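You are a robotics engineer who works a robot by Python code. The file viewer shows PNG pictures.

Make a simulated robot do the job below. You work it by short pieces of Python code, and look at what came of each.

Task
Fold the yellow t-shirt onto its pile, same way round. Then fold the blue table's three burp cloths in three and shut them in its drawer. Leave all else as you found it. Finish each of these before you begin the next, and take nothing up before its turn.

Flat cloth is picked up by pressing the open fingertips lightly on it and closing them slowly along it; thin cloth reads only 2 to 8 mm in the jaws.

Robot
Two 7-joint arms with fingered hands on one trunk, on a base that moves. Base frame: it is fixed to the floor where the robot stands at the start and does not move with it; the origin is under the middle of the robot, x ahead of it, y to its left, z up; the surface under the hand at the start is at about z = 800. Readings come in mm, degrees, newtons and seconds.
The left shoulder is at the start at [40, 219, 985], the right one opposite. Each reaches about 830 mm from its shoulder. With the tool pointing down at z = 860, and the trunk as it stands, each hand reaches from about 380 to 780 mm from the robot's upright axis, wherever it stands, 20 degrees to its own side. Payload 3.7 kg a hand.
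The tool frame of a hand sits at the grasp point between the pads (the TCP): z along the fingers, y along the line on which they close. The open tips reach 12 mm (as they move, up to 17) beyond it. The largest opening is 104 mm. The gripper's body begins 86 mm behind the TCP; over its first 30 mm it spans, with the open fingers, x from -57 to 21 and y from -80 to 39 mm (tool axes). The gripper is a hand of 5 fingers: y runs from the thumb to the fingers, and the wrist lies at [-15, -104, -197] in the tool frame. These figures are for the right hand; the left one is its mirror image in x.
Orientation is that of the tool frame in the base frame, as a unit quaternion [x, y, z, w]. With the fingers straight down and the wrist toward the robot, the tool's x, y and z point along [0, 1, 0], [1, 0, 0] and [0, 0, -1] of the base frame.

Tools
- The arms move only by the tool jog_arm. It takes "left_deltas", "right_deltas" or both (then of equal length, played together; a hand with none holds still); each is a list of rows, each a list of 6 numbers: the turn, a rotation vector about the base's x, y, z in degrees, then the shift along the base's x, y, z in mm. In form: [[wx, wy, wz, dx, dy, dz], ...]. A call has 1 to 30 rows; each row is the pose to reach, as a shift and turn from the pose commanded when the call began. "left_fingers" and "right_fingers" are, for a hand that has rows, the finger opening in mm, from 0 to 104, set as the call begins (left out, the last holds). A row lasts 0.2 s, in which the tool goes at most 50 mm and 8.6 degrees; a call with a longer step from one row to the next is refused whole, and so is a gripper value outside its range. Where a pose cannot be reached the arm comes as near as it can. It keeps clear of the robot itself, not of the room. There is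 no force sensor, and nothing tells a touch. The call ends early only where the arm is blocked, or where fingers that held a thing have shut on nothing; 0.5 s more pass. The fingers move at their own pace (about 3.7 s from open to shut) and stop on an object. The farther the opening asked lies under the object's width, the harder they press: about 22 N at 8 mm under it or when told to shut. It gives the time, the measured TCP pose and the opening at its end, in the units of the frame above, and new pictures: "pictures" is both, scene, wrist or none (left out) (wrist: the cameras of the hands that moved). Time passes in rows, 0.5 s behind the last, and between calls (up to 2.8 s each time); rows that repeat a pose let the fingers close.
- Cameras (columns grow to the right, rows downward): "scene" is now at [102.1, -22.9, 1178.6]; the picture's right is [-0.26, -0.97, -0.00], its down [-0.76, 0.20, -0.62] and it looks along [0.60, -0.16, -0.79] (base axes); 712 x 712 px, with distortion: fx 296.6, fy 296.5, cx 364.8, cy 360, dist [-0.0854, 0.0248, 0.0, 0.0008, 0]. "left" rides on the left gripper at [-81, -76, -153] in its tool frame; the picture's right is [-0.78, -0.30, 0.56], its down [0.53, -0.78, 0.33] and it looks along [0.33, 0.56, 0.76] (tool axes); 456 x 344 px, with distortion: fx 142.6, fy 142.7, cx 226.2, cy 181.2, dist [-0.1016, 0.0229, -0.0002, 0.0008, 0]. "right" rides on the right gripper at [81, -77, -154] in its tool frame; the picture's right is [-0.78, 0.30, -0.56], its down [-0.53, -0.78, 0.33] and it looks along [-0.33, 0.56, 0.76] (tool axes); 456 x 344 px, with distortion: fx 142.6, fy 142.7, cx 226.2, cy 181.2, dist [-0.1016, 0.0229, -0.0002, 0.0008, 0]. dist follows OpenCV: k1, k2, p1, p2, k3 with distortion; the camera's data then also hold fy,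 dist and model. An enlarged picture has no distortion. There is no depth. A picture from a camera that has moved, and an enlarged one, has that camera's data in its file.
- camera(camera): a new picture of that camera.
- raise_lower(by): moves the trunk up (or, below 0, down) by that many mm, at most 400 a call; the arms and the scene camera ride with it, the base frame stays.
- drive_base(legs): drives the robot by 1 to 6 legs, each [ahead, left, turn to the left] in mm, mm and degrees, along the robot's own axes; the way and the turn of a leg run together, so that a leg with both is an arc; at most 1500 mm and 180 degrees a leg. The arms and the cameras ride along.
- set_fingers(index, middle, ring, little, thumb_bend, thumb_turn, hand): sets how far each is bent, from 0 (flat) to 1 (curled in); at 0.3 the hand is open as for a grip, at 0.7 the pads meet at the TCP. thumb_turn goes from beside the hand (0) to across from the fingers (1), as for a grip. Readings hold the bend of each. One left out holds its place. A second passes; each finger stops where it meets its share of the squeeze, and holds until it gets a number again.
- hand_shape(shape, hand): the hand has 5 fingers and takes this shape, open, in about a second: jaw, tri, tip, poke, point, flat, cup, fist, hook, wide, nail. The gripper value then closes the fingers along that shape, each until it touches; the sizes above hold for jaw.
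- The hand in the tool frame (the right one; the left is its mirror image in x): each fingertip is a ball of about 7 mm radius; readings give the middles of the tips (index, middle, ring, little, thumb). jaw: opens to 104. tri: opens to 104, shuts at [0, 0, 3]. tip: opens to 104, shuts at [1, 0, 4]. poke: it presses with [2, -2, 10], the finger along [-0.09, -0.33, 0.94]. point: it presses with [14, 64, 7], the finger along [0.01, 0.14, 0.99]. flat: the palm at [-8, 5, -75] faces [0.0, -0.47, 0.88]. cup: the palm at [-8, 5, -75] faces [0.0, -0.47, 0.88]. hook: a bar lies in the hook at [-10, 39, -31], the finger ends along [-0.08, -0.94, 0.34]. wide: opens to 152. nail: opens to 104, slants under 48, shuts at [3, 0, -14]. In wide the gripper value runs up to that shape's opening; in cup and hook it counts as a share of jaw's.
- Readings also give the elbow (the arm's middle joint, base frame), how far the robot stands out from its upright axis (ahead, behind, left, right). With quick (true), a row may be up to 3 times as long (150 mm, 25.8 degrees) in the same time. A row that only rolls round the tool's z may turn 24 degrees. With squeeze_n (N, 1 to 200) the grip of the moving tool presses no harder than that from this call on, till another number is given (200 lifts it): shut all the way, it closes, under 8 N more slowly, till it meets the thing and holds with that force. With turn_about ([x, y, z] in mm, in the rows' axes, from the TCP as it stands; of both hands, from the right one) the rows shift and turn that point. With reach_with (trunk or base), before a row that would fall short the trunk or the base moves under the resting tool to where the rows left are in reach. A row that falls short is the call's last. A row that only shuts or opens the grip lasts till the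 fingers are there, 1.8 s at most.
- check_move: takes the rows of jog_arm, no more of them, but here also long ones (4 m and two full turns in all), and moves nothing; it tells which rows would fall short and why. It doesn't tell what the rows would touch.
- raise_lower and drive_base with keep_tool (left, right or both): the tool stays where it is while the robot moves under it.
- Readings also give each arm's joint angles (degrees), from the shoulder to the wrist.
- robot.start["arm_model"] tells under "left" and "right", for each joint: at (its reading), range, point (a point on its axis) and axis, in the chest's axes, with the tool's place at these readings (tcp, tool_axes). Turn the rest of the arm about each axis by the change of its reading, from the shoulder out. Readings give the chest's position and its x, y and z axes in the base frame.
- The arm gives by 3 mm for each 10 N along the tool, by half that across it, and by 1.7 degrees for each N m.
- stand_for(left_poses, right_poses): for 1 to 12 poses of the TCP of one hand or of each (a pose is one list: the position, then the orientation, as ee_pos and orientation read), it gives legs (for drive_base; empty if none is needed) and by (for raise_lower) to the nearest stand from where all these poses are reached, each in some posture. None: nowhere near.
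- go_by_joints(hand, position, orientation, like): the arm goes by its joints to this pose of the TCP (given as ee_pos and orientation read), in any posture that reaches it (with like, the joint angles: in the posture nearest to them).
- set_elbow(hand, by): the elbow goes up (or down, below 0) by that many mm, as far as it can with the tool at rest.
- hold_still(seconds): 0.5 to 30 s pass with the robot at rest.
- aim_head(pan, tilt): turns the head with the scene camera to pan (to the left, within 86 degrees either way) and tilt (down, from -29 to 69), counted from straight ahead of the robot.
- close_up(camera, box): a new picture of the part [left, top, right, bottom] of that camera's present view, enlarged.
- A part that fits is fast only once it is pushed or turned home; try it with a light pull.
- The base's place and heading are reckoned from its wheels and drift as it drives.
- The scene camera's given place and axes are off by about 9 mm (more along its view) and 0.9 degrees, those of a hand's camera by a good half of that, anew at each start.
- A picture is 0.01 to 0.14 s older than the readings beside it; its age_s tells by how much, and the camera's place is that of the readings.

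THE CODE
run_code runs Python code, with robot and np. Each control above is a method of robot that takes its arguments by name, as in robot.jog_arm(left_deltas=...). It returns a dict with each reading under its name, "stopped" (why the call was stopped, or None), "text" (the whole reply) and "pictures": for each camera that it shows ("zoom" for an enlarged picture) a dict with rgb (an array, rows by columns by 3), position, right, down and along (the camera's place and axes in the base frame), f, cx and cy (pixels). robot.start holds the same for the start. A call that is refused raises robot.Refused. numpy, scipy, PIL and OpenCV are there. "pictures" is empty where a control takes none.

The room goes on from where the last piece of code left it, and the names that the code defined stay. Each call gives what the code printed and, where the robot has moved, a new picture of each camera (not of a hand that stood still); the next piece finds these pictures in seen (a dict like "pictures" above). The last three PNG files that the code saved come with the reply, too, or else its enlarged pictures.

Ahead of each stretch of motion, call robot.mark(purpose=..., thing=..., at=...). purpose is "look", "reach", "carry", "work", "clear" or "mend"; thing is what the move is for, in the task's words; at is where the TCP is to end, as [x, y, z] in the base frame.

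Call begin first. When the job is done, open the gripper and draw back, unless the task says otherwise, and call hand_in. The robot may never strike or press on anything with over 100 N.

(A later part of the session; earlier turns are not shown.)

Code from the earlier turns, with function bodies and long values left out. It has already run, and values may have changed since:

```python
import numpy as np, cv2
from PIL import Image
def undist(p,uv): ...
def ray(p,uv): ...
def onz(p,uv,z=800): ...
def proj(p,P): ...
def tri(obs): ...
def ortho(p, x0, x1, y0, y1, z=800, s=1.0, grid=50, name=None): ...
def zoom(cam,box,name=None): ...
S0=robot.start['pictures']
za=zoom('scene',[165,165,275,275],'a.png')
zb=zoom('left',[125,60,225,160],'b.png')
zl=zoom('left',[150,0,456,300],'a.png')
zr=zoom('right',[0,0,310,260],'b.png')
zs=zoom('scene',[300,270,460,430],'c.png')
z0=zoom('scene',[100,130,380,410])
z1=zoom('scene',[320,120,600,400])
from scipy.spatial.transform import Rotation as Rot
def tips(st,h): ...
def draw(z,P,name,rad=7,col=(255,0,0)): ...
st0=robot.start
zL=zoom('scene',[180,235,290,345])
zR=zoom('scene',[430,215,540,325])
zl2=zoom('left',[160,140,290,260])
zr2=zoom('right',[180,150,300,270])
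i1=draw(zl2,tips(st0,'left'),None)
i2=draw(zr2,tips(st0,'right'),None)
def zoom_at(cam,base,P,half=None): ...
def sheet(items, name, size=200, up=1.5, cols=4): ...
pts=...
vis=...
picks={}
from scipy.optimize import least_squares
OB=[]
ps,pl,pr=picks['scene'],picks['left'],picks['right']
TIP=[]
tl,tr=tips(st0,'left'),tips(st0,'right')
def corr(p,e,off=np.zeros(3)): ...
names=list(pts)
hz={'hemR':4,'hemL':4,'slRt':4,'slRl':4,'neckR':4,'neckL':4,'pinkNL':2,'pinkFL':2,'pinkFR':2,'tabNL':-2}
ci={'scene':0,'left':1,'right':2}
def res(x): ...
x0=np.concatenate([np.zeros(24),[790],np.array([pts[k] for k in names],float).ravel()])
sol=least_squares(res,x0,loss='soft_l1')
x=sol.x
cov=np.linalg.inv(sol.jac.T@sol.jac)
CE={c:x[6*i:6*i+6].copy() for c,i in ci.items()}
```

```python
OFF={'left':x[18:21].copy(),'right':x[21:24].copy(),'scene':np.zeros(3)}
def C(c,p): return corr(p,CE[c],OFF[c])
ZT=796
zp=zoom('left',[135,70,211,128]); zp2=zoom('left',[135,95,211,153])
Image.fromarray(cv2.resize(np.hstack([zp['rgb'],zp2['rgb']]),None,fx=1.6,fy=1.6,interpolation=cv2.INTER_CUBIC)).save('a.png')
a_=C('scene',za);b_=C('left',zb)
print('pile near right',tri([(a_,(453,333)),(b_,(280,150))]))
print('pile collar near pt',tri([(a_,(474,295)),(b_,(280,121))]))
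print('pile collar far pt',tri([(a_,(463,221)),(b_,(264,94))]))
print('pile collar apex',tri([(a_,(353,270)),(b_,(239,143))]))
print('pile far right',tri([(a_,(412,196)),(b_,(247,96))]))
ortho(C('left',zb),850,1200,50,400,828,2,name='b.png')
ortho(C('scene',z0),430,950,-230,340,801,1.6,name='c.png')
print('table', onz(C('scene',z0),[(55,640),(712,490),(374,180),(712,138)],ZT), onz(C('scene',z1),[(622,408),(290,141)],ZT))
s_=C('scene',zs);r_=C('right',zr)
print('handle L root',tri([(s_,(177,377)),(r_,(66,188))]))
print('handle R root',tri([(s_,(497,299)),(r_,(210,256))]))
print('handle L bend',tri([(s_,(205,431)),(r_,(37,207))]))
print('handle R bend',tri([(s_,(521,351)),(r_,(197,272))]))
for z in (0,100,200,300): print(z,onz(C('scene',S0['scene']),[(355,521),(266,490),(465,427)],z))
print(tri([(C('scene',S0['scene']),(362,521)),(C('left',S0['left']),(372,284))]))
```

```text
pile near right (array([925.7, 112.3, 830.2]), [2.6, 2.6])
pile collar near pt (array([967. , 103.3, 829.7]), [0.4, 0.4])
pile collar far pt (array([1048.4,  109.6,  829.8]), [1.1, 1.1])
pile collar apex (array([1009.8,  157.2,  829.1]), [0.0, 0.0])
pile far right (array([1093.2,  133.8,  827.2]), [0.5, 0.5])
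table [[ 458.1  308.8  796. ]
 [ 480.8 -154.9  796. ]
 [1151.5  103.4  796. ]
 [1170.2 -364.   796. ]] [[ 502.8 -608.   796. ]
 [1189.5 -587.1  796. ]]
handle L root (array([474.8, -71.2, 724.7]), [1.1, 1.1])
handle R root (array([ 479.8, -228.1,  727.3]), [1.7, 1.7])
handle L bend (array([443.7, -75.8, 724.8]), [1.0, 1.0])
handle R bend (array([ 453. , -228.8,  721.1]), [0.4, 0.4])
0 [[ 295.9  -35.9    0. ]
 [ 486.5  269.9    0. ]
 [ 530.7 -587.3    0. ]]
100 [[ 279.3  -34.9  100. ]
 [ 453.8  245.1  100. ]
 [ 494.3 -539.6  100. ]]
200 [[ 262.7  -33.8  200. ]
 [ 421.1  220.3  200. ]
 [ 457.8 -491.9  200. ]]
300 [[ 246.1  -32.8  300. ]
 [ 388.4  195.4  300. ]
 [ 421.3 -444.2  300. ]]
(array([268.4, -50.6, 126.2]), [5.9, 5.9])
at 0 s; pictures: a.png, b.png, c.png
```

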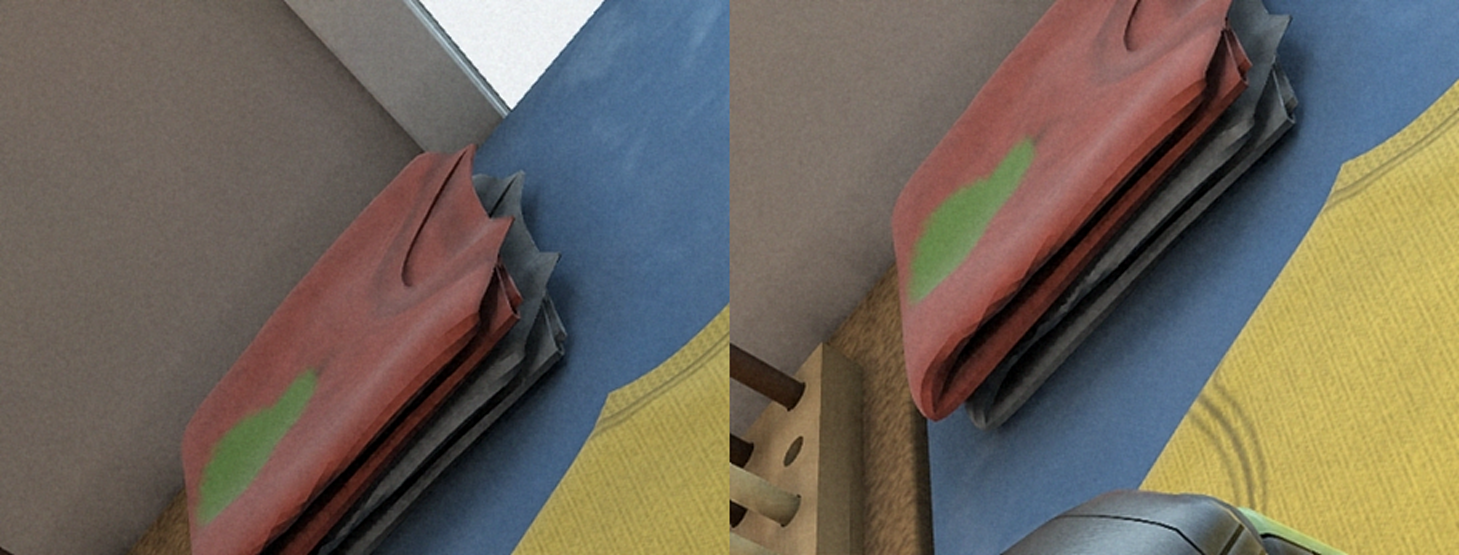

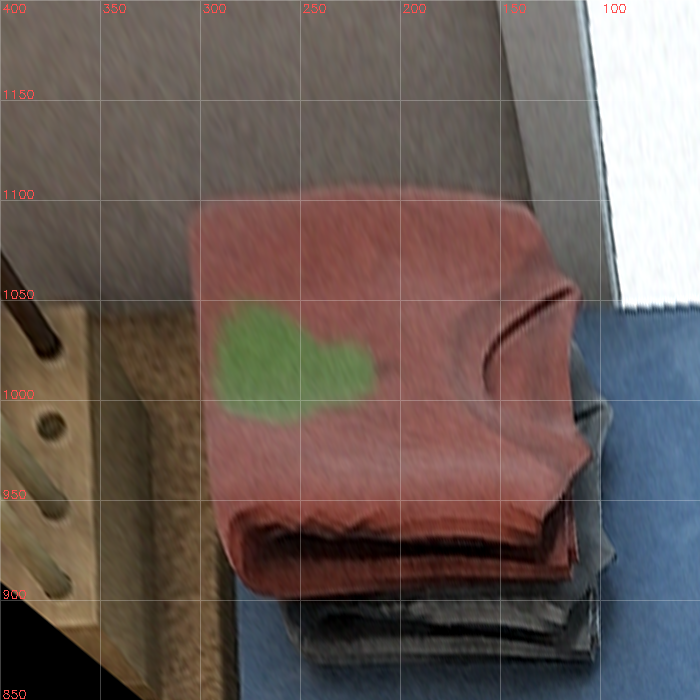

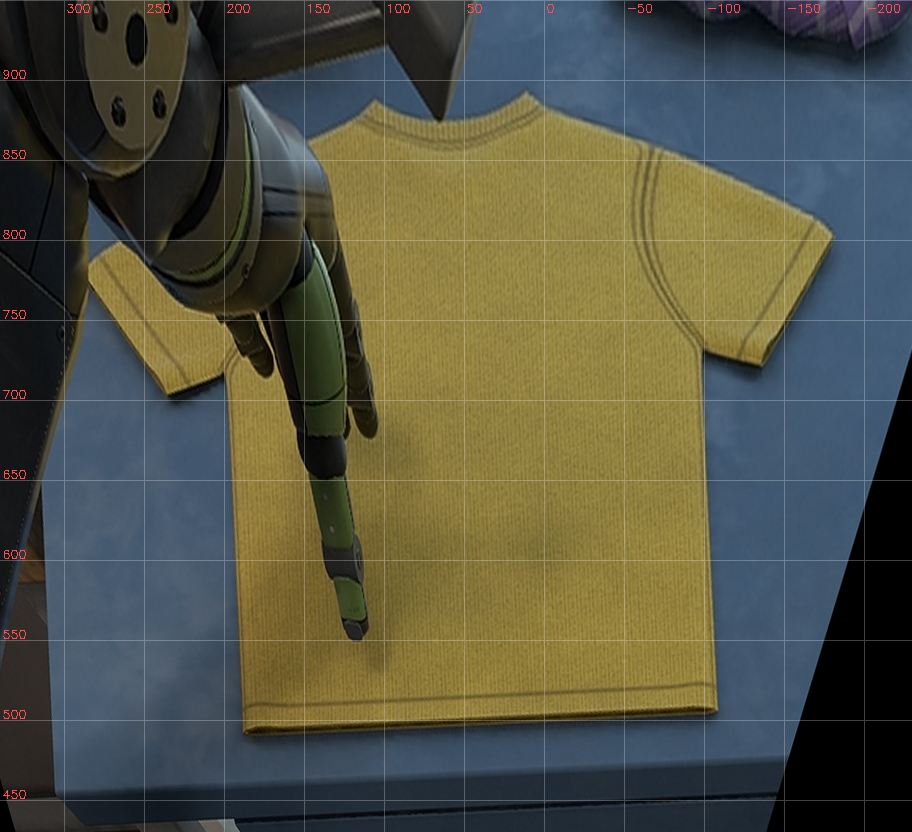

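```python
i1=ortho(C('left',S0['left']),-200,700,-450,450,130,0.7,grid=100)
i2=ortho(C('right',S0['right']),-200,700,-450,450,130,0.7,grid=100)
Image.fromarray(np.hstack([i1,i2])).save('a.png')
zoom('left',[290,230,456,344],'b.png'); zoom('right',[0,200,170,344],'c.png')

from scipy.interpolate import PchipInterpolator
from scipy.spatial.transform import Slerp, RotationSpline
R0=Rot.from_matrix(np.array([[0,1,0],[1,0,0],[0,0,-1]]).T)
def RT(yaw=0,pitch=0,roll=0):
    # yaw about base z; pitch>0: fingers swing toward tool +y (wrist sinks); roll>0: fingers swing to tool +x
    return Rot.from_euler('z',yaw,degrees=True)*R0*Rot.from_euler('x',-pitch,degrees=True)*Rot.from_euler('y',roll,degrees=True)
print(RT(0,30).as_matrix().round(2).tolist(),RT(0,0,30).as_matrix().round(2).tolist())
AM=robot.start['arm_model']
def fk(h,q):
    m=AM[h];R=np.eye(3);t=np.zeros(3);pts_=[]
    for a,p,ax,qi in zip(m['at'],m['point'],m['axis'],q):
        p=np.array(p);ax=np.array(ax)/np.linalg.norm(ax)
        pts_.append(R@p+t)
        Ri=Rot.from_rotvec(ax*np.radians(qi-a)).as_matrix(); t=t+R@(p-Ri@p); R=R@Ri
    return R@np.array(m['tcp'])+t, R@np.array(m['tool_axes']).T, pts_
print(fk('left',AM['left']['at'])[:2])
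```

```text
[[0.0, 0.87, 0.5], [1.0, 0.0, 0.0], [0.0, 0.5, -0.87]] [[0.0, 1.0, 0.0], [0.87, 0.0, 0.5], [0.5, 0.0, -0.87]]
(array([ 577.5,  110.9, -144.1]), array([[-0.,  1., -0.],
       [ 1.,  0., -0.],
       [-0., -0., -1.]]))
at 0 s; pictures: a.png, b.png, c.png
```

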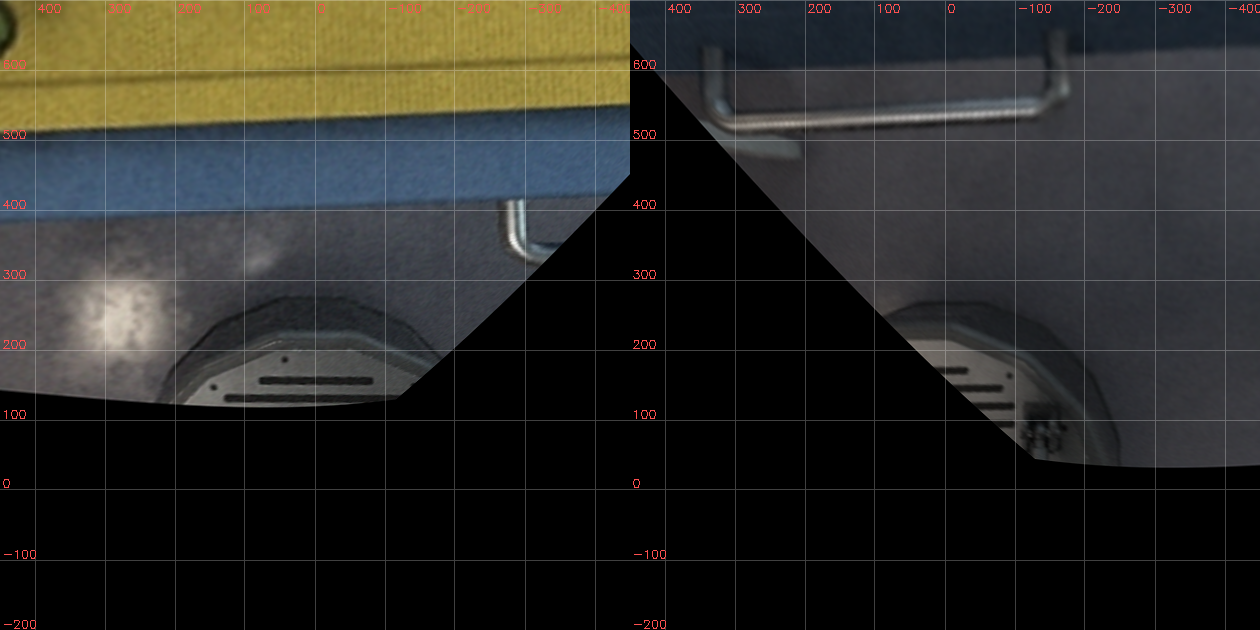

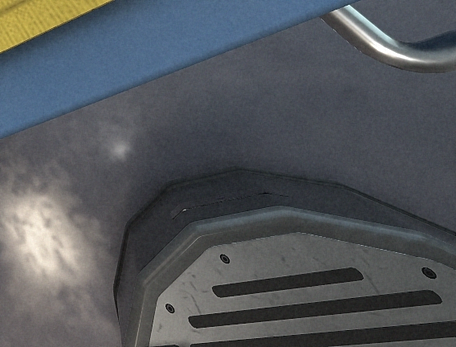

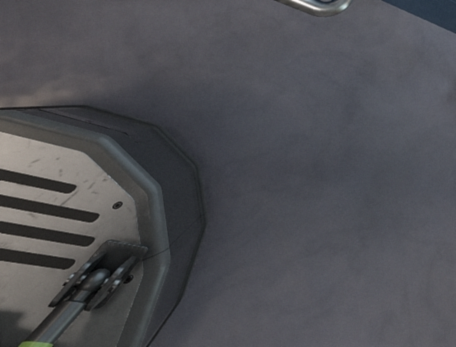

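```python
ST=robot.start
CMD={h:(np.array(ST[h+'_ee_pos']),Rot.from_quat(ST[h+'_orientation'])) for h in ('left','right')}
HIST=[]
def sync(r,hands=('left','right')):
    for h in hands: CMD[h]=(np.array(r[h+'_ee_pos']),Rot.from_quat(r[h+'_orientation']))
def ik(h,P,R,stand,q0):
    bx,by,hd,lift=stand
    Rb=Rot.from_euler('z',hd,degrees=True).as_matrix()
    p=Rb.T@(np.array(P)-[bx,by,984+lift]); Rm=Rb.T@R.as_matrix()
    rg=np.array(AM[h]['range']); mid=rg.mean(1); hw=(rg[:,1]-rg[:,0])/2
    def f(q):
        t,M,_=fk(h,q)
        return np.concatenate([t-p,Rot.from_matrix(M@Rm.T).as_rotvec()*300,((q-mid)/hw)**3*1.0,(q-q0)*0.004])
    s=least_squares(f,np.clip(q0,rg[:,0]+.1,rg[:,1]-.1),bounds=(rg[:,0],rg[:,1]))
    t,M,pp=fk(h,s.x)
    return s.x,np.linalg.norm(s.fun[:6]),Rb@pp[3]+[bx,by,984+lift]
def test(h,poses,stand,q0=None):
    q=np.array(ST[h+'_joint angles']) if q0 is None else q0
    for P,R in poses:
        q,e,el=ik(h,P,R,stand,q); print(h,np.array(P),q.round(0),'err %.1f'%e,'elbow',el.round(0))
    return q
TH=2.7; O_=np.array([499.4,39.8]); cu=np.array([np.cos(np.radians(TH)),np.sin(np.radians(TH))]); cv_=np.array([-cu[1],cu[0]])
def SH(u,v,z): return np.append(O_+u*cu+v*cv_,z)
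stand=(190,25,TH,120)
q=test('left',[(SH(283,208,812),RT(TH-45)),(SH(283,208,812),RT(TH-90)),(SH(283,85,910),RT(TH-90,-20)),(SH(283,-40,825),RT(TH-90,-40)),(SH(18,-130,812),RT(TH-90)),(SH(18,-40,825),RT(TH-90,40))],stand)
q=test('right',[(SH(18,0,812),RT(TH+45)),(SH(18,130,812),RT(TH+90)),(SH(18,85,860),RT(TH+90,20)),(SH(18,40,825),RT(TH+90,40)),(SH(283,-208,812),RT(TH+90)),(SH(283,40,825),RT(TH+90,-40))],stand)
```

```text
left [772.3 260.9 812. ] [ 57.  39. -52.  76.  74. -63. -20.] err 0.0 elbow [432. 444. 977.]
left [772.3 260.9 812. ] [ 70.  27. -59.  42.  99. -84. -82.] err 0.0 elbow [ 490.  386. 1016.]
left [778.1 138.  910. ] [ 89.  11. -81.  45.  97. -86. -56.] err 0.0 elbow [ 531.  302. 1103.]
left [784.   13.2 825. ] [ 84. -23. -90.  11.  84. -83. -56.] err 30.8 elbow [ 507.  118. 1074.]
left [523.5 -89.2 812. ] [ 65.  12. -82. 105.  67. -62.  -0.] err 0.0 elbow [501. 305. 972.]
left [519.3   0.7 825. ] [ 20.  32. -42. 114.  96. -49. -57.] err 0.0 elbow [319. 409. 850.]
right [517.4  40.6 812. ] [  71.   33.  -94.  133. -143.   71. -119.] err 0.0 elbow [ 506. -336. 1013.]
right [511.3 170.5 812. ] [  90.   10. -108.  106. -102.   36. -169.] err 0.0 elbow [ 556. -211. 1100.]
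right [513.4 125.6 860. ] [ 103.   24. -124.  118. -129.    2. -143.] err 0.0 elbow [ 535. -290. 1162.]
right [515.5  80.6 825. ] [  80.   42. -118.  114. -146.  -17. -150.] err 0.0 elbow [ 491. -376. 1053.]
right [ 791.9 -154.6  812. ] [  78.   13. -147.    2. -164.  -89. -107.] err 59.2 elbow [ 543. -238. 1026.]
right [780.2  93.1 825. ] [ 111.    1. -147.   81. -164.  -13. -100.] err 232.0 elbow [ 540. -169. 1203.]
at 0 s; pictures: none, as the robot has not moved
```

```python
def row(h,P,R):
    p0,r0=CMD[h]
    return [float(v) for v in np.concatenate([(R*r0.inv()).as_rotvec(degrees=True),np.array(P,float)-p0])]
def cur_stand():
    x_,y_,hd=ST['robot x, y, heading']; return (x_,y_,hd,ST['chest position'][2]-984.2)
def xf(P,R,stand):
    c=cur_stand(); Rz=Rot.from_euler('z',c[2]-stand[2],degrees=True)
    return Rz.apply(np.array(P)-[stand[0],stand[1],stand[3]])+[c[0],c[1],c[3]], Rz*R
def chk(stand=None,**k):
    a={h+'_deltas':[row(h,*(xf(P,R,stand) if stand else (P,R))) for P,R in L] for h,L in k.items()}
    r=robot.check_move(**a); print(r['text']); return r
stand=(240,25,TH,120)
LP=[(SH(283,208,812),RT(TH-90)),(SH(283,85,910),RT(TH-90,-8)),(SH(283,-40,825),RT(TH-90,-15)),(SH(18,-130,812),RT(TH-90)),(SH(18,-40,825),RT(TH-90,30))]
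RP=[(SH(18,130,812),RT(TH+90)),(SH(18,85,860),RT(TH+90,15)),(SH(18,40,825),RT(TH+90,30)),(SH(283,-208,812),RT(TH+90)),(SH(283,40,825),RT(TH+90,-15))]
test('left',LP,stand); test('right',RP,stand,np.array([60,30,-60,90,90,-70,-20.]))
chk(stand,left=LP); chk(stand,right=RP)
```

```text
left [772.3 260.9 812. ] [ 63.  37. -57.  65.  99. -82. -71.] err 0.0 elbow [498. 437. 995.]
left [778.1 138.  910. ] [ 83.  26. -74.  70. 101. -80. -48.] err 0.0 elbow [ 554.  383. 1074.]
left [784.   13.2 825. ] [ 79.   4. -81.  54.  91. -74. -43.] err 0.0 elbow [ 580.  262. 1046.]
left [523.5 -89.2 812. ] [ 63.  12. -84. 114.  60. -64.  10.] err 0.0 elbow [547. 306. 964.]
left [519.3   0.7 825. ] [ 36.  43. -65. 127.  79. -36. -31.] err 0.0 elbow [408. 457. 911.]
right [511.3 170.5 812. ] [ 62.  11. -83. 114.  59. -65.   9.] err 0.0 elbow [ 570. -220.  960.]
right [513.4 125.6 860. ] [ 57.  28. -74. 127.  64. -54.   2.] err 0.0 elbow [ 540. -310.  951.]
right [515.5  80.6 825. ] [ 35.  42. -64. 127.  79. -37. -31.] err 0.0 elbow [ 447. -383.  907.]
right [ 791.9 -154.6  812. ] [ 65.  38. -63.  65. 103. -79. -71.] err 0.0 elbow [ 537. -362. 1006.]
right [780.2  93.1 825. ] [ 78.   3. -79.  53.  90. -74. -43.] err 0.0 elbow [ 600. -173. 1044.]
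every row is in reach
left fingertips at the last pose, as now bent (base frame): [[271.0, -84.0, 732.0], [288.0, -86.0, 732.0], [305.0, -85.0, 736.0], [321.0, -72.0, 751.0], [277.0, 17.0, 675.0]]
right hand would fall short: row 4, 5 (row 4: joint 3, 5 at its end (1 is at the shoulder); short by 179.0 mm and 17.0 degrees; another posture of the arm reaches the last pose; with reach_with the robot looks for a place from which the rows are in reach)
right fingertips at the last pose, as now bent (base frame): [[536.0, 103.0, 689.0], [553.0, 104.0, 687.0], [570.0, 105.0, 691.0], [585.0, 108.0, 710.0], [543.0, -10.0, 720.0]]
at 0 s; pictures: scene
```

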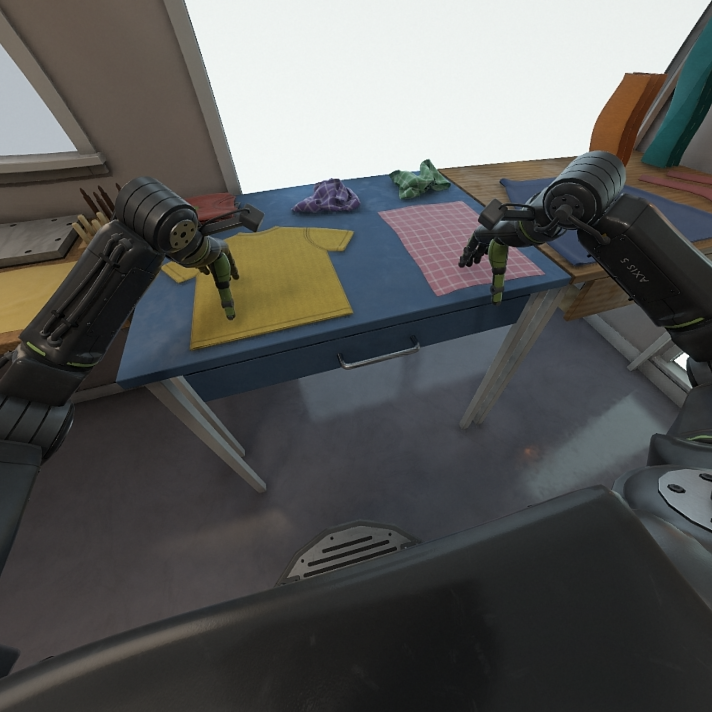

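```python
def upd(r):
    global ST
    ST=r; HIST.append({k:v for k,v in r.items() if k!='pictures'})
    if r.get('stopped'): print('STOPPED',r['stopped'])
    return r
def brief(r=None,hands=('left','right')):
    r=r or ST
    print('t',r['time_s'],'base',r['robot x, y, heading'],'chest',r['chest position'])
    for h in hands:
        print(h,np.array(r[h+'_ee_pos']),'d',np.array(r[h+'_ee_pos'])-CMD[h][0],'w',r[h+'_grip_width'],'q',np.round(r[h+'_joint angles']),'elb',np.round(r[h+'_elbow']))
robot.mark(purpose='reach',thing='yellow t-shirt',at=[772,261,812])
r=upd(robot.raise_lower(by=150)); 
r=upd(robot.drive_base(legs=[[238,17,2.6]])); print(r['text'])
r=upd(robot.aim_head(pan=0,tilt=52)); sync(r); brief()
```

```text
time_s: 5.0
left_ee_pos: [813.3, 155.7, 987.4]
left_orientation: [0.69, 0.724, -0.004, -0.003]
left_grip_width: 103.7
left_shape: jaw
left_bend: [0.3, 0.3, 0.3, 0.3, 0.3, 0.97]
left_fingertips: [[-5.9, 56.9, 2.6], [10.3, 58.2, 4.4], [28.2, 60.4, -0.1], [42.9, 57.2, -19.9], [0.4, -58.9, 2.1]]
left_joint angles: [70.5, 23.9, -51.4, 93.4, 40.6, -97.4, 48.3]
left_elbow: [547.1, 369.0, 1047.1]
right_ee_pos: [728.2, -307.9, 1003.5]
right_orientation: [0.693, 0.721, 0.0, -0.005]
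right_grip_width: 103.7
right_shape: jaw
right_bend: [0.3, 0.3, 0.3, 0.3, 0.3, 0.97]
right_fingertips: [[5.5, 58.1, 2.3], [-11.4, 59.5, 3.6], [-28.2, 58.2, 0.3], [-43.3, 57.7, -18.4], [-0.2, -58.6, 2.5]]
right_joint angles: [53.6, 68.8, -31.9, 113.8, -114.0, 86.1, -146.2]
right_elbow: [409.9, -482.1, 1074.0]
trunk travel left (down, up): [-371.0, 100.0]
robot x, y, heading: [239.8, 26.4, 2.2]
stands out: [660.0, 360.0, 410.0, 590.0]
chest position: [241.0, 21.4, 1133.3]
chest axes: [[0.9991, 0.0423, -0.0022], [-0.0423, 0.9991, 0.0012], [0.0023, -0.0011, 1.0]]
head pan, tilt: [-14.9, 51.8]
t 6.1 base [239.7, 26.4, 2.2] chest [240.8, 21.4, 1133.3]
left [813.3 155.7 987.3] d [0. 0. 0.] w 103.7 q [ 70.  24. -51.  93.  41. -97.  48.] elb [ 547.  369. 1047.]
right [ 728.2 -308.1 1003.4] d [0. 0. 0.] w 103.7 q [  54.   69.  -32.  114. -114.   86. -146.] elb [ 410. -482. 1074.]
at 6 s; pictures: scene, right, left
```

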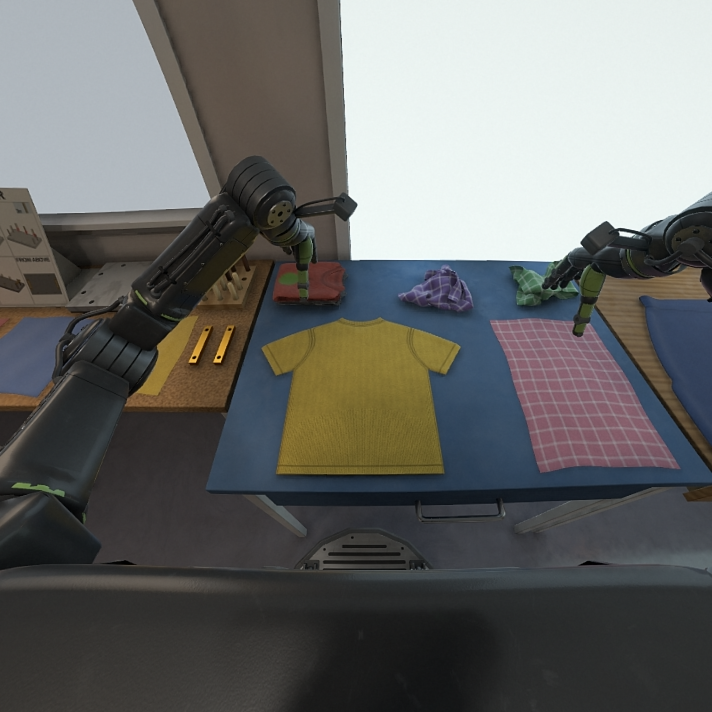

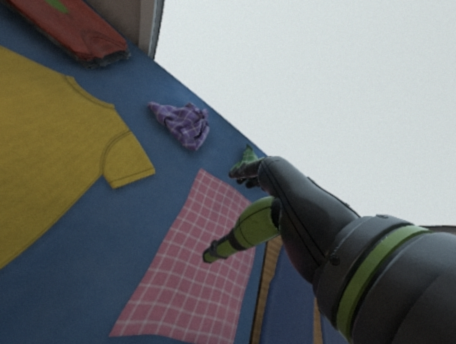

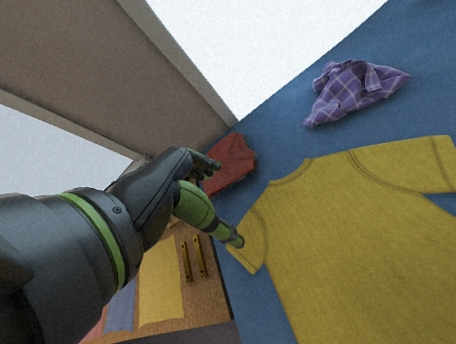

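```python
S1=dict(seen); st1=ST
P0={k:x[25:].reshape(-1,3)[i].copy() for i,k in enumerate(names)}
P0['slLt']=SH(293,236,800);P0['slLl']=SH(213,186,800)
vis1={'scene':['hemR','hemL','slRt','slRl','neckR','neckL','pinkNL','pinkFL','tabNL','pinkFR','slLt','slLl'],'left':['slRt','slRl','neckR','neckL','slLl'],'right':['slRt','slRl','neckR','pinkNL','pinkFL']}
it=[(k,zoom_at('scene',S1['scene'],P0[k]),P0[k]) for k in vis1['scene']]
ps1=sheet(it,'a.png',size=150,up=2)
it=[(k,zoom_at(c,S1[c],P0[k]),P0[k]) for c in ('left','right') for k in vis1[c]]
ph1=sheet(it,'b.png',size=150,up=2)
tl1,tr1=tips(st1,'left'),tips(st1,'right')
it=[('L',zoom_at('scene',S1['scene'],tl1[4]),tl1[4]),('Rth',zoom_at('scene',S1['scene'],tr1[4]),tr1[4]),('Ridx',zoom_at('scene',S1['scene'],tr1[0]),tr1[0])]
pt1=sheet(it,'c.png',size=300,up=1.33333334,cols=3)
```

```text
at 6 s; pictures: a.png, b.png, c.png
```

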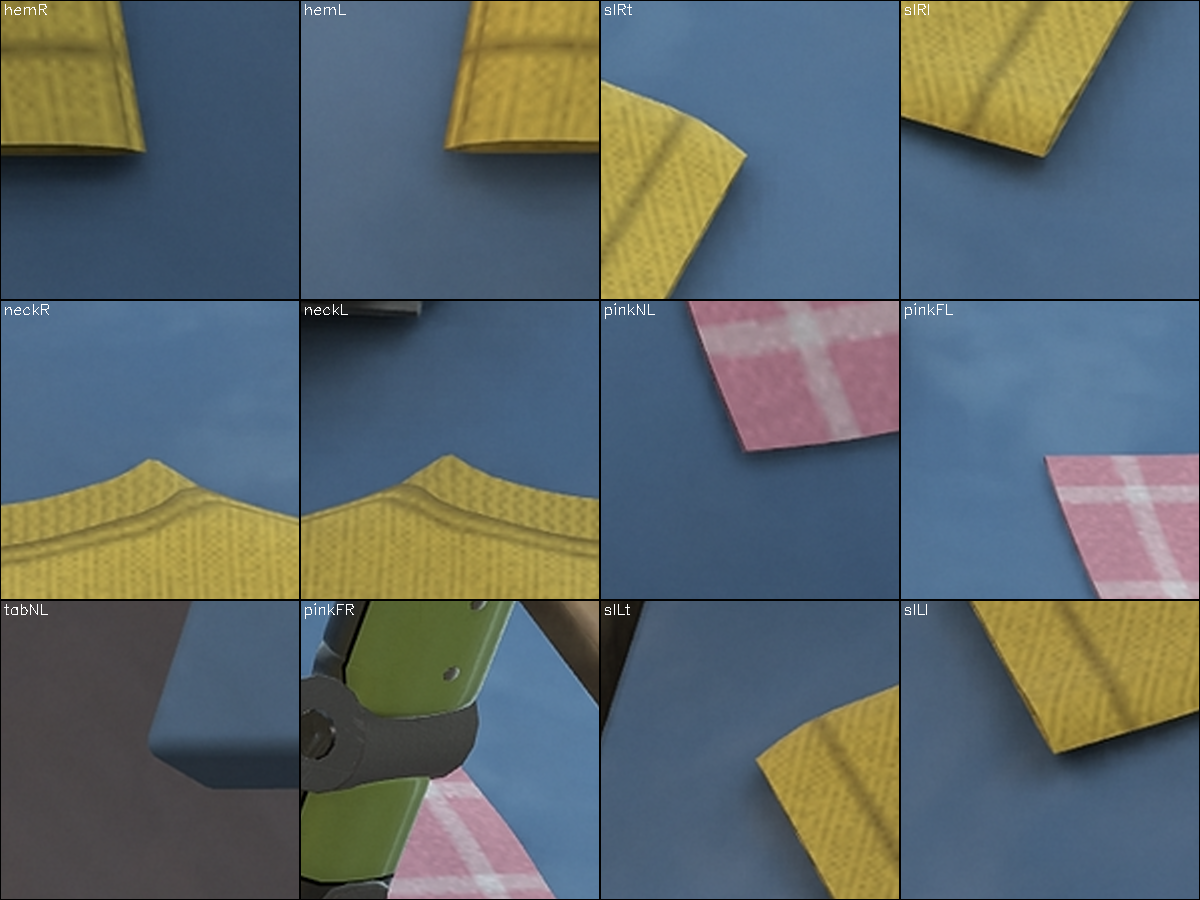

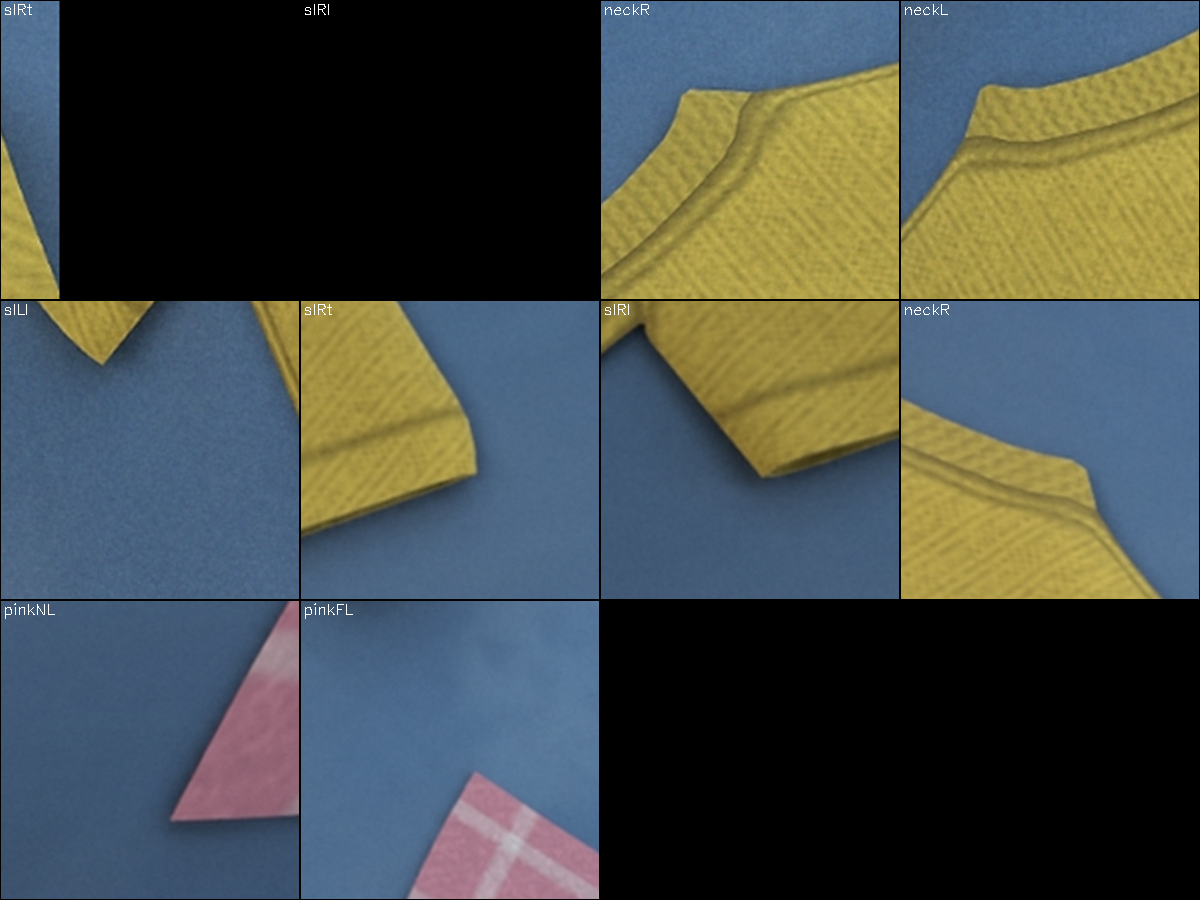

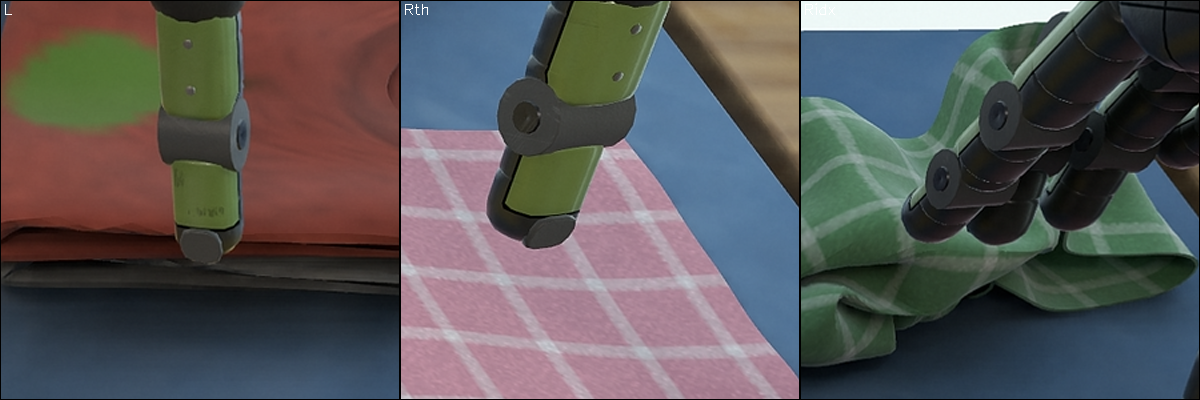

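```python
OBS=[(0,)+o for o in OB]; TIPS=[(0,)+t[:5] for t in TIP]
for i,(k,uv) in enumerate([('hemR',(146,152)),('hemL',(444,149)),('slRt',(746,156)),('slRl',(1045,157)),('neckR',(152,458)),('neckL',(450,454)),('pinkNL',(745,451)),('pinkFL',(1045,456)),('tabNL',(150,744)),(None,0),('slLt',(756,760)),('slLl',(1056,753))]):
    if k: OBS.append((1,'scene')+ps1(i,*uv)+(k,))
for i,c,k,uv in [(2,'left','neckR',(686,90)),(3,'left','neckL',(984,86)),(4,'left','slLl',(103,365)),(5,'right','slRt',(477,473)),(6,'right','slRl',(763,477)),(7,'right','neckR',(1084,463)),(8,'right','pinkNL',(171,820)),(9,'right','pinkFL',(475,772))]:
    OBS.append((1,c)+ph1(i,*uv)+(k,))
for i,uv,h,Q in [(0,(208,226),'left',tl1[4]),(1,(530,205),'right',tr1[4]),(2,(935,209),'right',tr1[0]),(2,(1000,211),'right',tr1[1]),(2,(1073,197),'right',tr1[2])]:
    TIPS.append((1,'scene')+pt1(i,*uv)+(h,Q))
names=list(P0); hz.update(slLt=4,slLl=4)
def odo(p,o,piv):
    Rz=Rot.from_euler('z',o[2],degrees=True);q=dict(p)
    q['position']=Rz.apply(p['position']-piv)+piv+[o[0],o[1],0]
    for k in('right','down','along'): q[k]=Rz.apply(p[k])
    return q
def res(x):
    E=x[:18].reshape(3,6);O={'left':x[18:21],'right':x[21:24],'scene':np.zeros(3)};zt=x[24];o=x[25:28];P=x[28:].reshape(-1,3)
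    r=[E[0]/[5,5,8,.6,.6,.6],E[1]/[4,4,5,.5,.5,.5],E[2]/[4,4,5,.5,.5,.5],x[18:24]/3,o/[5,5,.5]]
    for s,c,p,uv,k in OBS:
        q=corr(p,E[ci[c]],O[c])
        if s==0: q=odo(q,o,np.zeros(3))
        r.append((proj(q,P[names.index(k)])[0]-uv)/p['f']*1000/2.0)
    for s,c,p,uv,h,Q in TIPS:
        q=corr(p,E[ci[c]],O[c]); d=np.linalg.norm(Q-q['position']); r.append((proj(q,Q+O[h])[0]-uv)/p['f']*d/1.3)
    r.append(np.array([(P[i,2]-zt-hz[k])/1.5 for i,k in enumerate(names)]))
    return np.concatenate(r)
x0=np.concatenate([x[:25],np.zeros(3),np.array([P0[k] for k in names],float).ravel()])
sol=least_squares(res,x0,loss='soft_l1');x2=sol.x
cov=np.linalg.inv(sol.jac.T@sol.jac)
print(np.round(x2[:18].reshape(3,6),2).tolist(),x2[18:24],'table',x2[24],np.sqrt(cov[24,24]),'odo',x2[25:28])
for k,P in zip(names,x2[28:].reshape(-1,3)): print(k,P)
print(sol.fun)
CE={c:x2[6*i:6*i+6].copy() for c,i in ci.items()}
OFF={'left':x2[18:21].copy(),'right':x2[21:24].copy(),'scene':np.zeros(3)}
ZT=float(x2[24])
zt_=zoom('scene',[230,240,510,520])
ortho(C('scene',zt_),430,1150,-260,380,ZT+5,1.4,name='a.png')
```

```text
[[2.63, 3.59, -8.15, 0.49, -0.06, 0.12], [3.7, 10.51, -8.57, 0.2, 0.1, 0.17], [-0.02, -1.62, 2.9, -0.05, 0.65, -0.15]] [-1.5 -3.5 -0.4 -0.5  7.1  0.2] table 794.8490465983804 2.6535950797679777 odo [-0.2  1.1 -0.2]
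hemR [ 505.1 -111.1  797.6]
hemL [491.9 189.4 798.5]
slRt [ 805.5 -186.4  798.7]
slRl [ 722.3 -139.1  799.4]
neckR [900.3   7.9 798.6]
neckL [895.9 105.7 798.2]
pinkNL [ 509.3 -287.1  797.3]
pinkFL [ 902.9 -279.2  796.8]
tabNL [458.  311.2 794.2]
pinkFR [ 912.7 -551.8  796.8]
slLt [783.6 290.4 798.8]
slLl [705.  236.1 799.3]
[ 0.5  0.7 -1.   0.8 -0.1  0.2  0.9  2.6 -1.7  0.4  0.2  0.3 -0.  -0.4
  0.6 -0.1  1.3 -0.3 -0.5 -1.2 -0.1 -0.2  2.4  0.1 -0.   0.2 -0.5 -0.3
  0.6 -0.3  0.1  0.1  0.2 -0.5  0.2  0.3 -0.3 -0.7 -0.  -0.1  0.3 -0.
  0.2  0.1  1.2 -0.1  0.2 -0.   0.1 -0.2  0.   0.2  0.3  0.4 -1.1 -0.5
  0.2 -0.2 -0.2  0.1 -0.2 -0.  -0.   0.4 -0.2 -0.5 -1.   0.6  0.7  0.4
  0.1 -0.1 -0.2  0.1 -0.  -0.8 -0.3  0.5 -0.3  0.1 -0.1 -0.1 -0.  -0.1
 -0.1 -0.2 -0.  -0.2  0.1  0.   0.1  0.3  0.1 -0.   0.  -0.3  0.4 -0.7
  0.3  0.9 -0.4  0.1 -0.2 -0.1  0.5  2.1  0.7 -2.6 -0.3 -0.2 -0.1  0.2
  0.1  0.1 -1.6  0.2  0.5 -0.2 -0.2  0.2 -0.5 -0.4 -0.9  0.5  0.6 -0.8
 -1.4  0.1  1.1  1.   1.  -0.3  1.2 -0.5 -0.4 -0.6 -0.2  0.1  0.1 -0.7
  1.1 -0.4 -1.9  1.  -1.  -0.4 -0.6  0.8  0.3  0.3  0.1  1.2  1.7 -0.8
 -0.3 -0.1  0.4 -0.2 -0.4  0.3 -0.1  0.9 -0.   0.   0.3]
at 6 s; pictures: a.png
```

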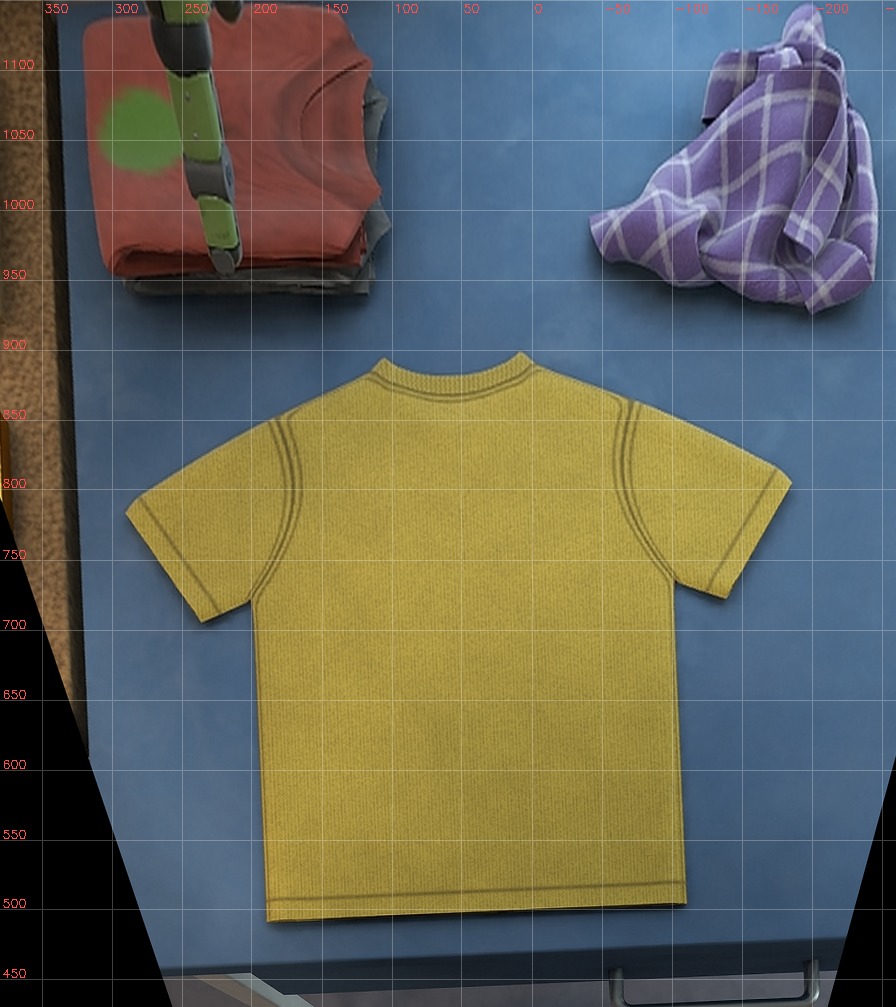

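```python
TH=2.52; O_=np.array([498.5,39.2]); cu=np.array([np.cos(np.radians(TH)),np.sin(np.radians(TH))]); cv_=np.array([-cu[1],cu[0]])
def cur_stand():
    c=ST['chest position'];a=ST['chest axes'][0]; return (c[0],c[1],np.degrees(np.arctan2(a[1],a[0])),c[2]-984.2)
def wfk(h,q):
    c=np.array(ST['chest position']);A=np.array(ST['chest axes']).T
    t,M,pp=fk(h,q); return c+A@t,A@M,[c+A@p for p in pp]
Pg,Rg=SH(20,110,915),RT(TH+90)
qg=test('right',[(Pg,Rg)],cur_stand(),np.array([62,25,-80,115,60,-70,5.]))
q0=np.array(ST['right_joint angles'])
for s in np.linspace(0,1,11):
    t,M,pp=wfk('right',q0+(qg-q0)*s); print(round(s,1),t.round(0),M[:,2].round(2).tolist(),'elb',pp[3].round(0),'wr',pp[5].round(0))
```

```text
right [513.6 150.  915. ] [ 77.  13. -83. 119.  72. -64.  15.] err 0.0 elbow [ 596. -237. 1066.]
0.0 [ 727. -307. 1005.] [-0.01, 0.0, -1.0] elb [ 411. -482. 1074.] wr [ 624. -327. 1203.]
0.1 [ 714. -163. 1021.] [-0.13, 0.52, -0.84] elb [ 436. -467. 1061.] wr [ 636. -292. 1186.]
0.2 [ 679.  -53. 1080.] [-0.33, 0.85, -0.4] elb [ 461. -449. 1051.] wr [ 644. -254. 1172.]
0.3 [ 653.   10. 1158.] [-0.41, 0.89, 0.17] elb [ 485. -428. 1045.] wr [ 647. -214. 1161.]
0.4 [ 656.   40. 1222.] [-0.23, 0.73, 0.65] elb [ 507. -406. 1040.] wr [ 645. -172. 1152.]
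0.5 [ 686.   62. 1248.] [0.18, 0.54, 0.82] elb [ 528. -381. 1039.] wr [ 638. -130. 1145.]
0.6 [ 719.   96. 1223.] [0.62, 0.46, 0.63] elb [ 547. -354. 1040.] wr [ 626.  -89. 1138.]
0.7 [ 725.  139. 1155.] [0.85, 0.5, 0.16] elb [ 563. -326. 1044.] wr [ 609.  -50. 1133.]
0.8 [ 687.  176. 1064.] [0.76, 0.5, -0.41] elb [ 577. -297. 1049.] wr [ 587.  -14. 1127.]
0.9 [610. 183. 977.] [0.42, 0.34, -0.84] elb [ 588. -267. 1057.] wr [ 562.   18. 1120.]
1.0 [513. 150. 915.] [-0.0, 0.0, -1.0] elb [ 596. -236. 1065.] wr [ 533.   46. 1112.]
at 6 s; pictures: none, as the robot has not moved
```

```python
def plan(tracks,v=40,w=7.5,ease=True):
    # tracks: {hand:[(P,R),...]} equal length; smooth path through the waypoints
    hs=list(tracks);n=len(tracks[hs[0]])
    W={h:[CMD[h]]+[(np.array(P,float),R) for P,R in tracks[h]] for h in hs}
    vs=np.broadcast_to(np.array(v,float),(n,))
    d=[max(max(np.linalg.norm(W[h][i+1][0]-W[h][i][0])/vs[i],np.degrees((W[h][i+1][1]*W[h][i][1].inv()).magnitude())/w) for h in hs) for i in range(n)]
    T=np.concatenate([[0],np.cumsum(np.maximum(d,0.3))])
    F={}
    for h in hs:
        F[h]=(PchipInterpolator(T,np.array([p for p,_ in W[h]])) if n>1 else (lambda t,h=h: W[h][0][0]+np.outer(t/T[-1],W[h][1][0]-W[h][0][0])), Slerp(T,Rot.concatenate([r for _,r in W[h]])))
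    N=int(np.ceil(T[-1]))+(1 if ease and T[-1]>2 else 0)
    while True:
        wt=np.ones(N)
        if ease and N>3: wt[0]=.55;wt[-1]=.45
        ts=np.clip(np.cumsum(wt)/wt.sum()*T[-1],0,T[-1])
        out={h:list(zip(F[h][0](ts),F[h][1](ts))) for h in hs}
        ok=True
        for h in hs:
            L=[CMD[h]]+out[h]
            for a,b in zip(L,L[1:]):
                if np.linalg.norm(a[0]-b[0])>49 or np.degrees((b[1]*a[1].inv()).magnitude())>8.4: ok=False
        if ok: return out
        N+=1
def play(out,fingers=None,hold=0,check=True,**kw):
    out={h:L+[L[-1]]*hold for h,L in out.items()}
    n=len(next(iter(out.values())));r=None
    nch=int(np.ceil(n/30));sz=int(np.ceil(n/nch))
    for i in range(0,n,sz):
        a={h+'_deltas':[row(h,P,R) for P,R in L[i:i+sz]] for h,L in out.items()}
        if check:
            c=robot.check_move(**a)
            if 'every row is in reach' not in c['text']: print(c['text']); raise RuntimeError('out of reach')
        if fingers and i==0:
            for h,f in fingers.items(): a[h+'_fingers']=f
        r=upd(robot.jog_arm(**a,**kw))
        if r['stopped']:
            print(r['text']); sync(r,list(out)); raise RuntimeError('stopped')
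        for h,L in out.items(): CMD[h]=L[min(i+sz,n)-1]
    return r
def go(left=None,right=None,v=40,w=7.5,lf=None,rf=None,hold=0,ease=True,**kw):
    tr={h:L for h,L in (('left',left),('right',right)) if L}
    f={h:g for h,g in (('left',lf),('right',rf)) if g is not None}
    return play(plan(tr,v,w,ease),f,hold,**kw)
robot.mark(purpose='reach',thing='yellow t-shirt',at=list(SH(288,203,840)))
go(left=[(SH(288,205,840),RT(TH-90))],lf=38); brief(); print(ST['left_fingertips'],ST['left_bend'])
robot.mark(purpose='reach',thing='yellow t-shirt',at=list(SH(20,120,840)))
try:
    r=upd(robot.go_by_joints(hand='right',position=[float(a) for a in Pg],orientation=[float(a) for a in Rg.as_quat()],like=[float(a) for a in qg])); sync(r,['right']); print(r['text'])
except robot.Refused as e: print('refused',e)
```

```text
t 9.9 base [239.7, 26.4, 2.2] chest [240.6, 21.9, 1133.4]
left [776.4 257.6 841.6] d [-0.8  0.9  1.6] w 38.4 q [ 58.  34. -46.  64.  91. -87. -71.] elb [ 499.  420. 1004.]
right [ 728.2 -307.8 1003.5] d [0.  0.3 0.1] w 103.7 q [  54.   69.  -32.  114. -114.   86. -146.] elb [ 410. -482. 1074.]
[[-6.6, 25.6, 4.1], [10.8, 25.5, 4.1], [26.8, 26.5, -0.5], [42.2, 28.8, -11.8], [0.3, -26.7, 2.8]] [0.56, 0.55, 0.55, 0.55, 0.55, 1.0]
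time_s: 15.1
left_ee_pos: [776.2, 258.8, 840.9]
left_orientation: [1.0, 0.023, -0.002, 0.002]
left_grip_width: 38.4
left_shape: jaw
left_bend: [0.56, 0.55, 0.55, 0.55, 0.55, 1.0]
left_fingertips: [[-6.6, 25.6, 4.1], [10.8, 25.5, 4.1], [26.8, 26.5, -0.5], [42.2, 28.8, -11.8], [0.3, -26.7, 2.8]]
left_joint angles: [58.4, 34.3, -45.5, 64.3, 90.9, -87.3, -70.8]
left_elbow: [499.0, 419.9, 1004.2]
right_ee_pos: [514.2, 150.4, 914.9]
right_orientation: [-0.022, 1.0, -0.001, -0.002]
right_grip_width: 103.7
right_shape: jaw
right_bend: [0.3, 0.3, 0.3, 0.3, 0.3, 0.97]
right_fingertips: [[5.5, 58.1, 2.3], [-11.4, 59.5, 3.6], [-28.2, 58.2, 0.3], [-43.3, 57.7, -18.4], [-0.2, -58.6, 2.5]]
right_joint angles: [75.5, 13.4, -81.2, 119.3, 71.1, -65.5, 14.9]
right_elbow: [593.0, -235.7, 1058.9]
trunk travel left (down, up): [-371.0, 100.0]
robot x, y, heading: [239.7, 26.4, 2.2]
stands out: [610.0, 360.0, 460.0, 330.0]
chest position: [241.0, 24.2, 1133.6]
chest axes: [[0.9991, 0.0422, -0.0024], [-0.0422, 0.9991, -0.0012], [0.0024, 0.0013, 1.0]]
head pan, tilt: [-0.1, 52.1]
at 15 s; pictures: scene, right, left
```

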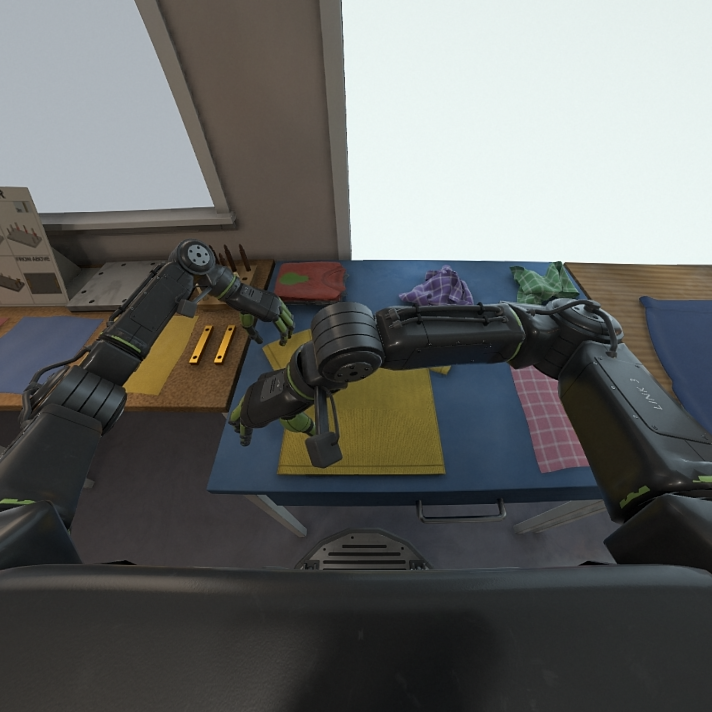

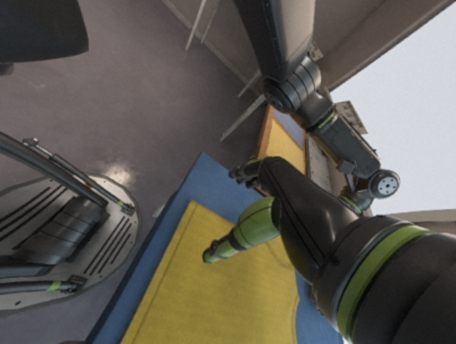

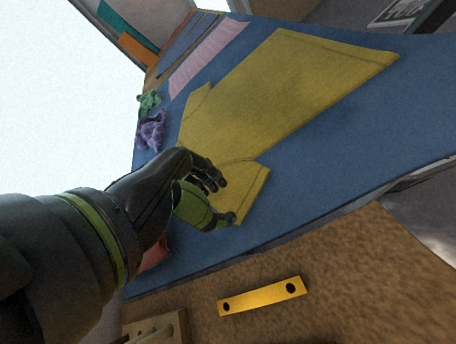

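```python
go(left=[(SH(288,205,826),RT(TH-90))],right=[(SH(20,120,826),RT(TH+90))],rf=33,v=14,hold=5); brief()
print(ST['right_fingertips'])
def views(h,P=None,half=40,rad=7):
    s=robot.camera(camera='scene')['pictures']['scene']; w=robot.camera(camera=h)['pictures'][h]
    P=np.array(ST[h+'_ee_pos']) if P is None else P
    a=zoom_at('scene',s,P,60); b=zoom_at(h,w,P,45)
    return a,b
aL,bL=views('left'); aR,bR=views('right')
def ov(c,z,h): return draw(C(c,z),tips(ST,h)+OFF[h],None)
Image.fromarray(np.hstack([ov('scene',aL,'left'),ov('scene',aR,'right')])).save('a.png')
Image.fromarray(cv2.resize(np.hstack([ov('left',bL,'left'),ov('right',bR,'right')]),None,fx=1.5,fy=1.5,interpolation=cv2.INTER_CUBIC)).save('b.png')
```

```text
t 18.4 base [239.7, 26.4, 2.2] chest [240.7, 24.3, 1134.4]
left [776.5 258.  827.8] d [-0.7  1.3  1.8] w 38.4 q [ 57.  34. -46.  63.  90. -86. -72.] elb [ 498.  417. 1000.]
right [512.9 159.6 826.6] d [-0.3 -0.4  0.6] w 33.4 q [ 66.  13. -90. 115.  59. -58.  12.] elb [ 577. -235. 1010.]
[[5.1, 24.1, 4.8], [-10.2, 24.1, 3.9], [-26.9, 24.5, 0.1], [-43.0, 26.0, -12.4], [1.0, -24.4, 3.0]]
at 18 s; pictures: scene, right, left, a.png, b.png
```

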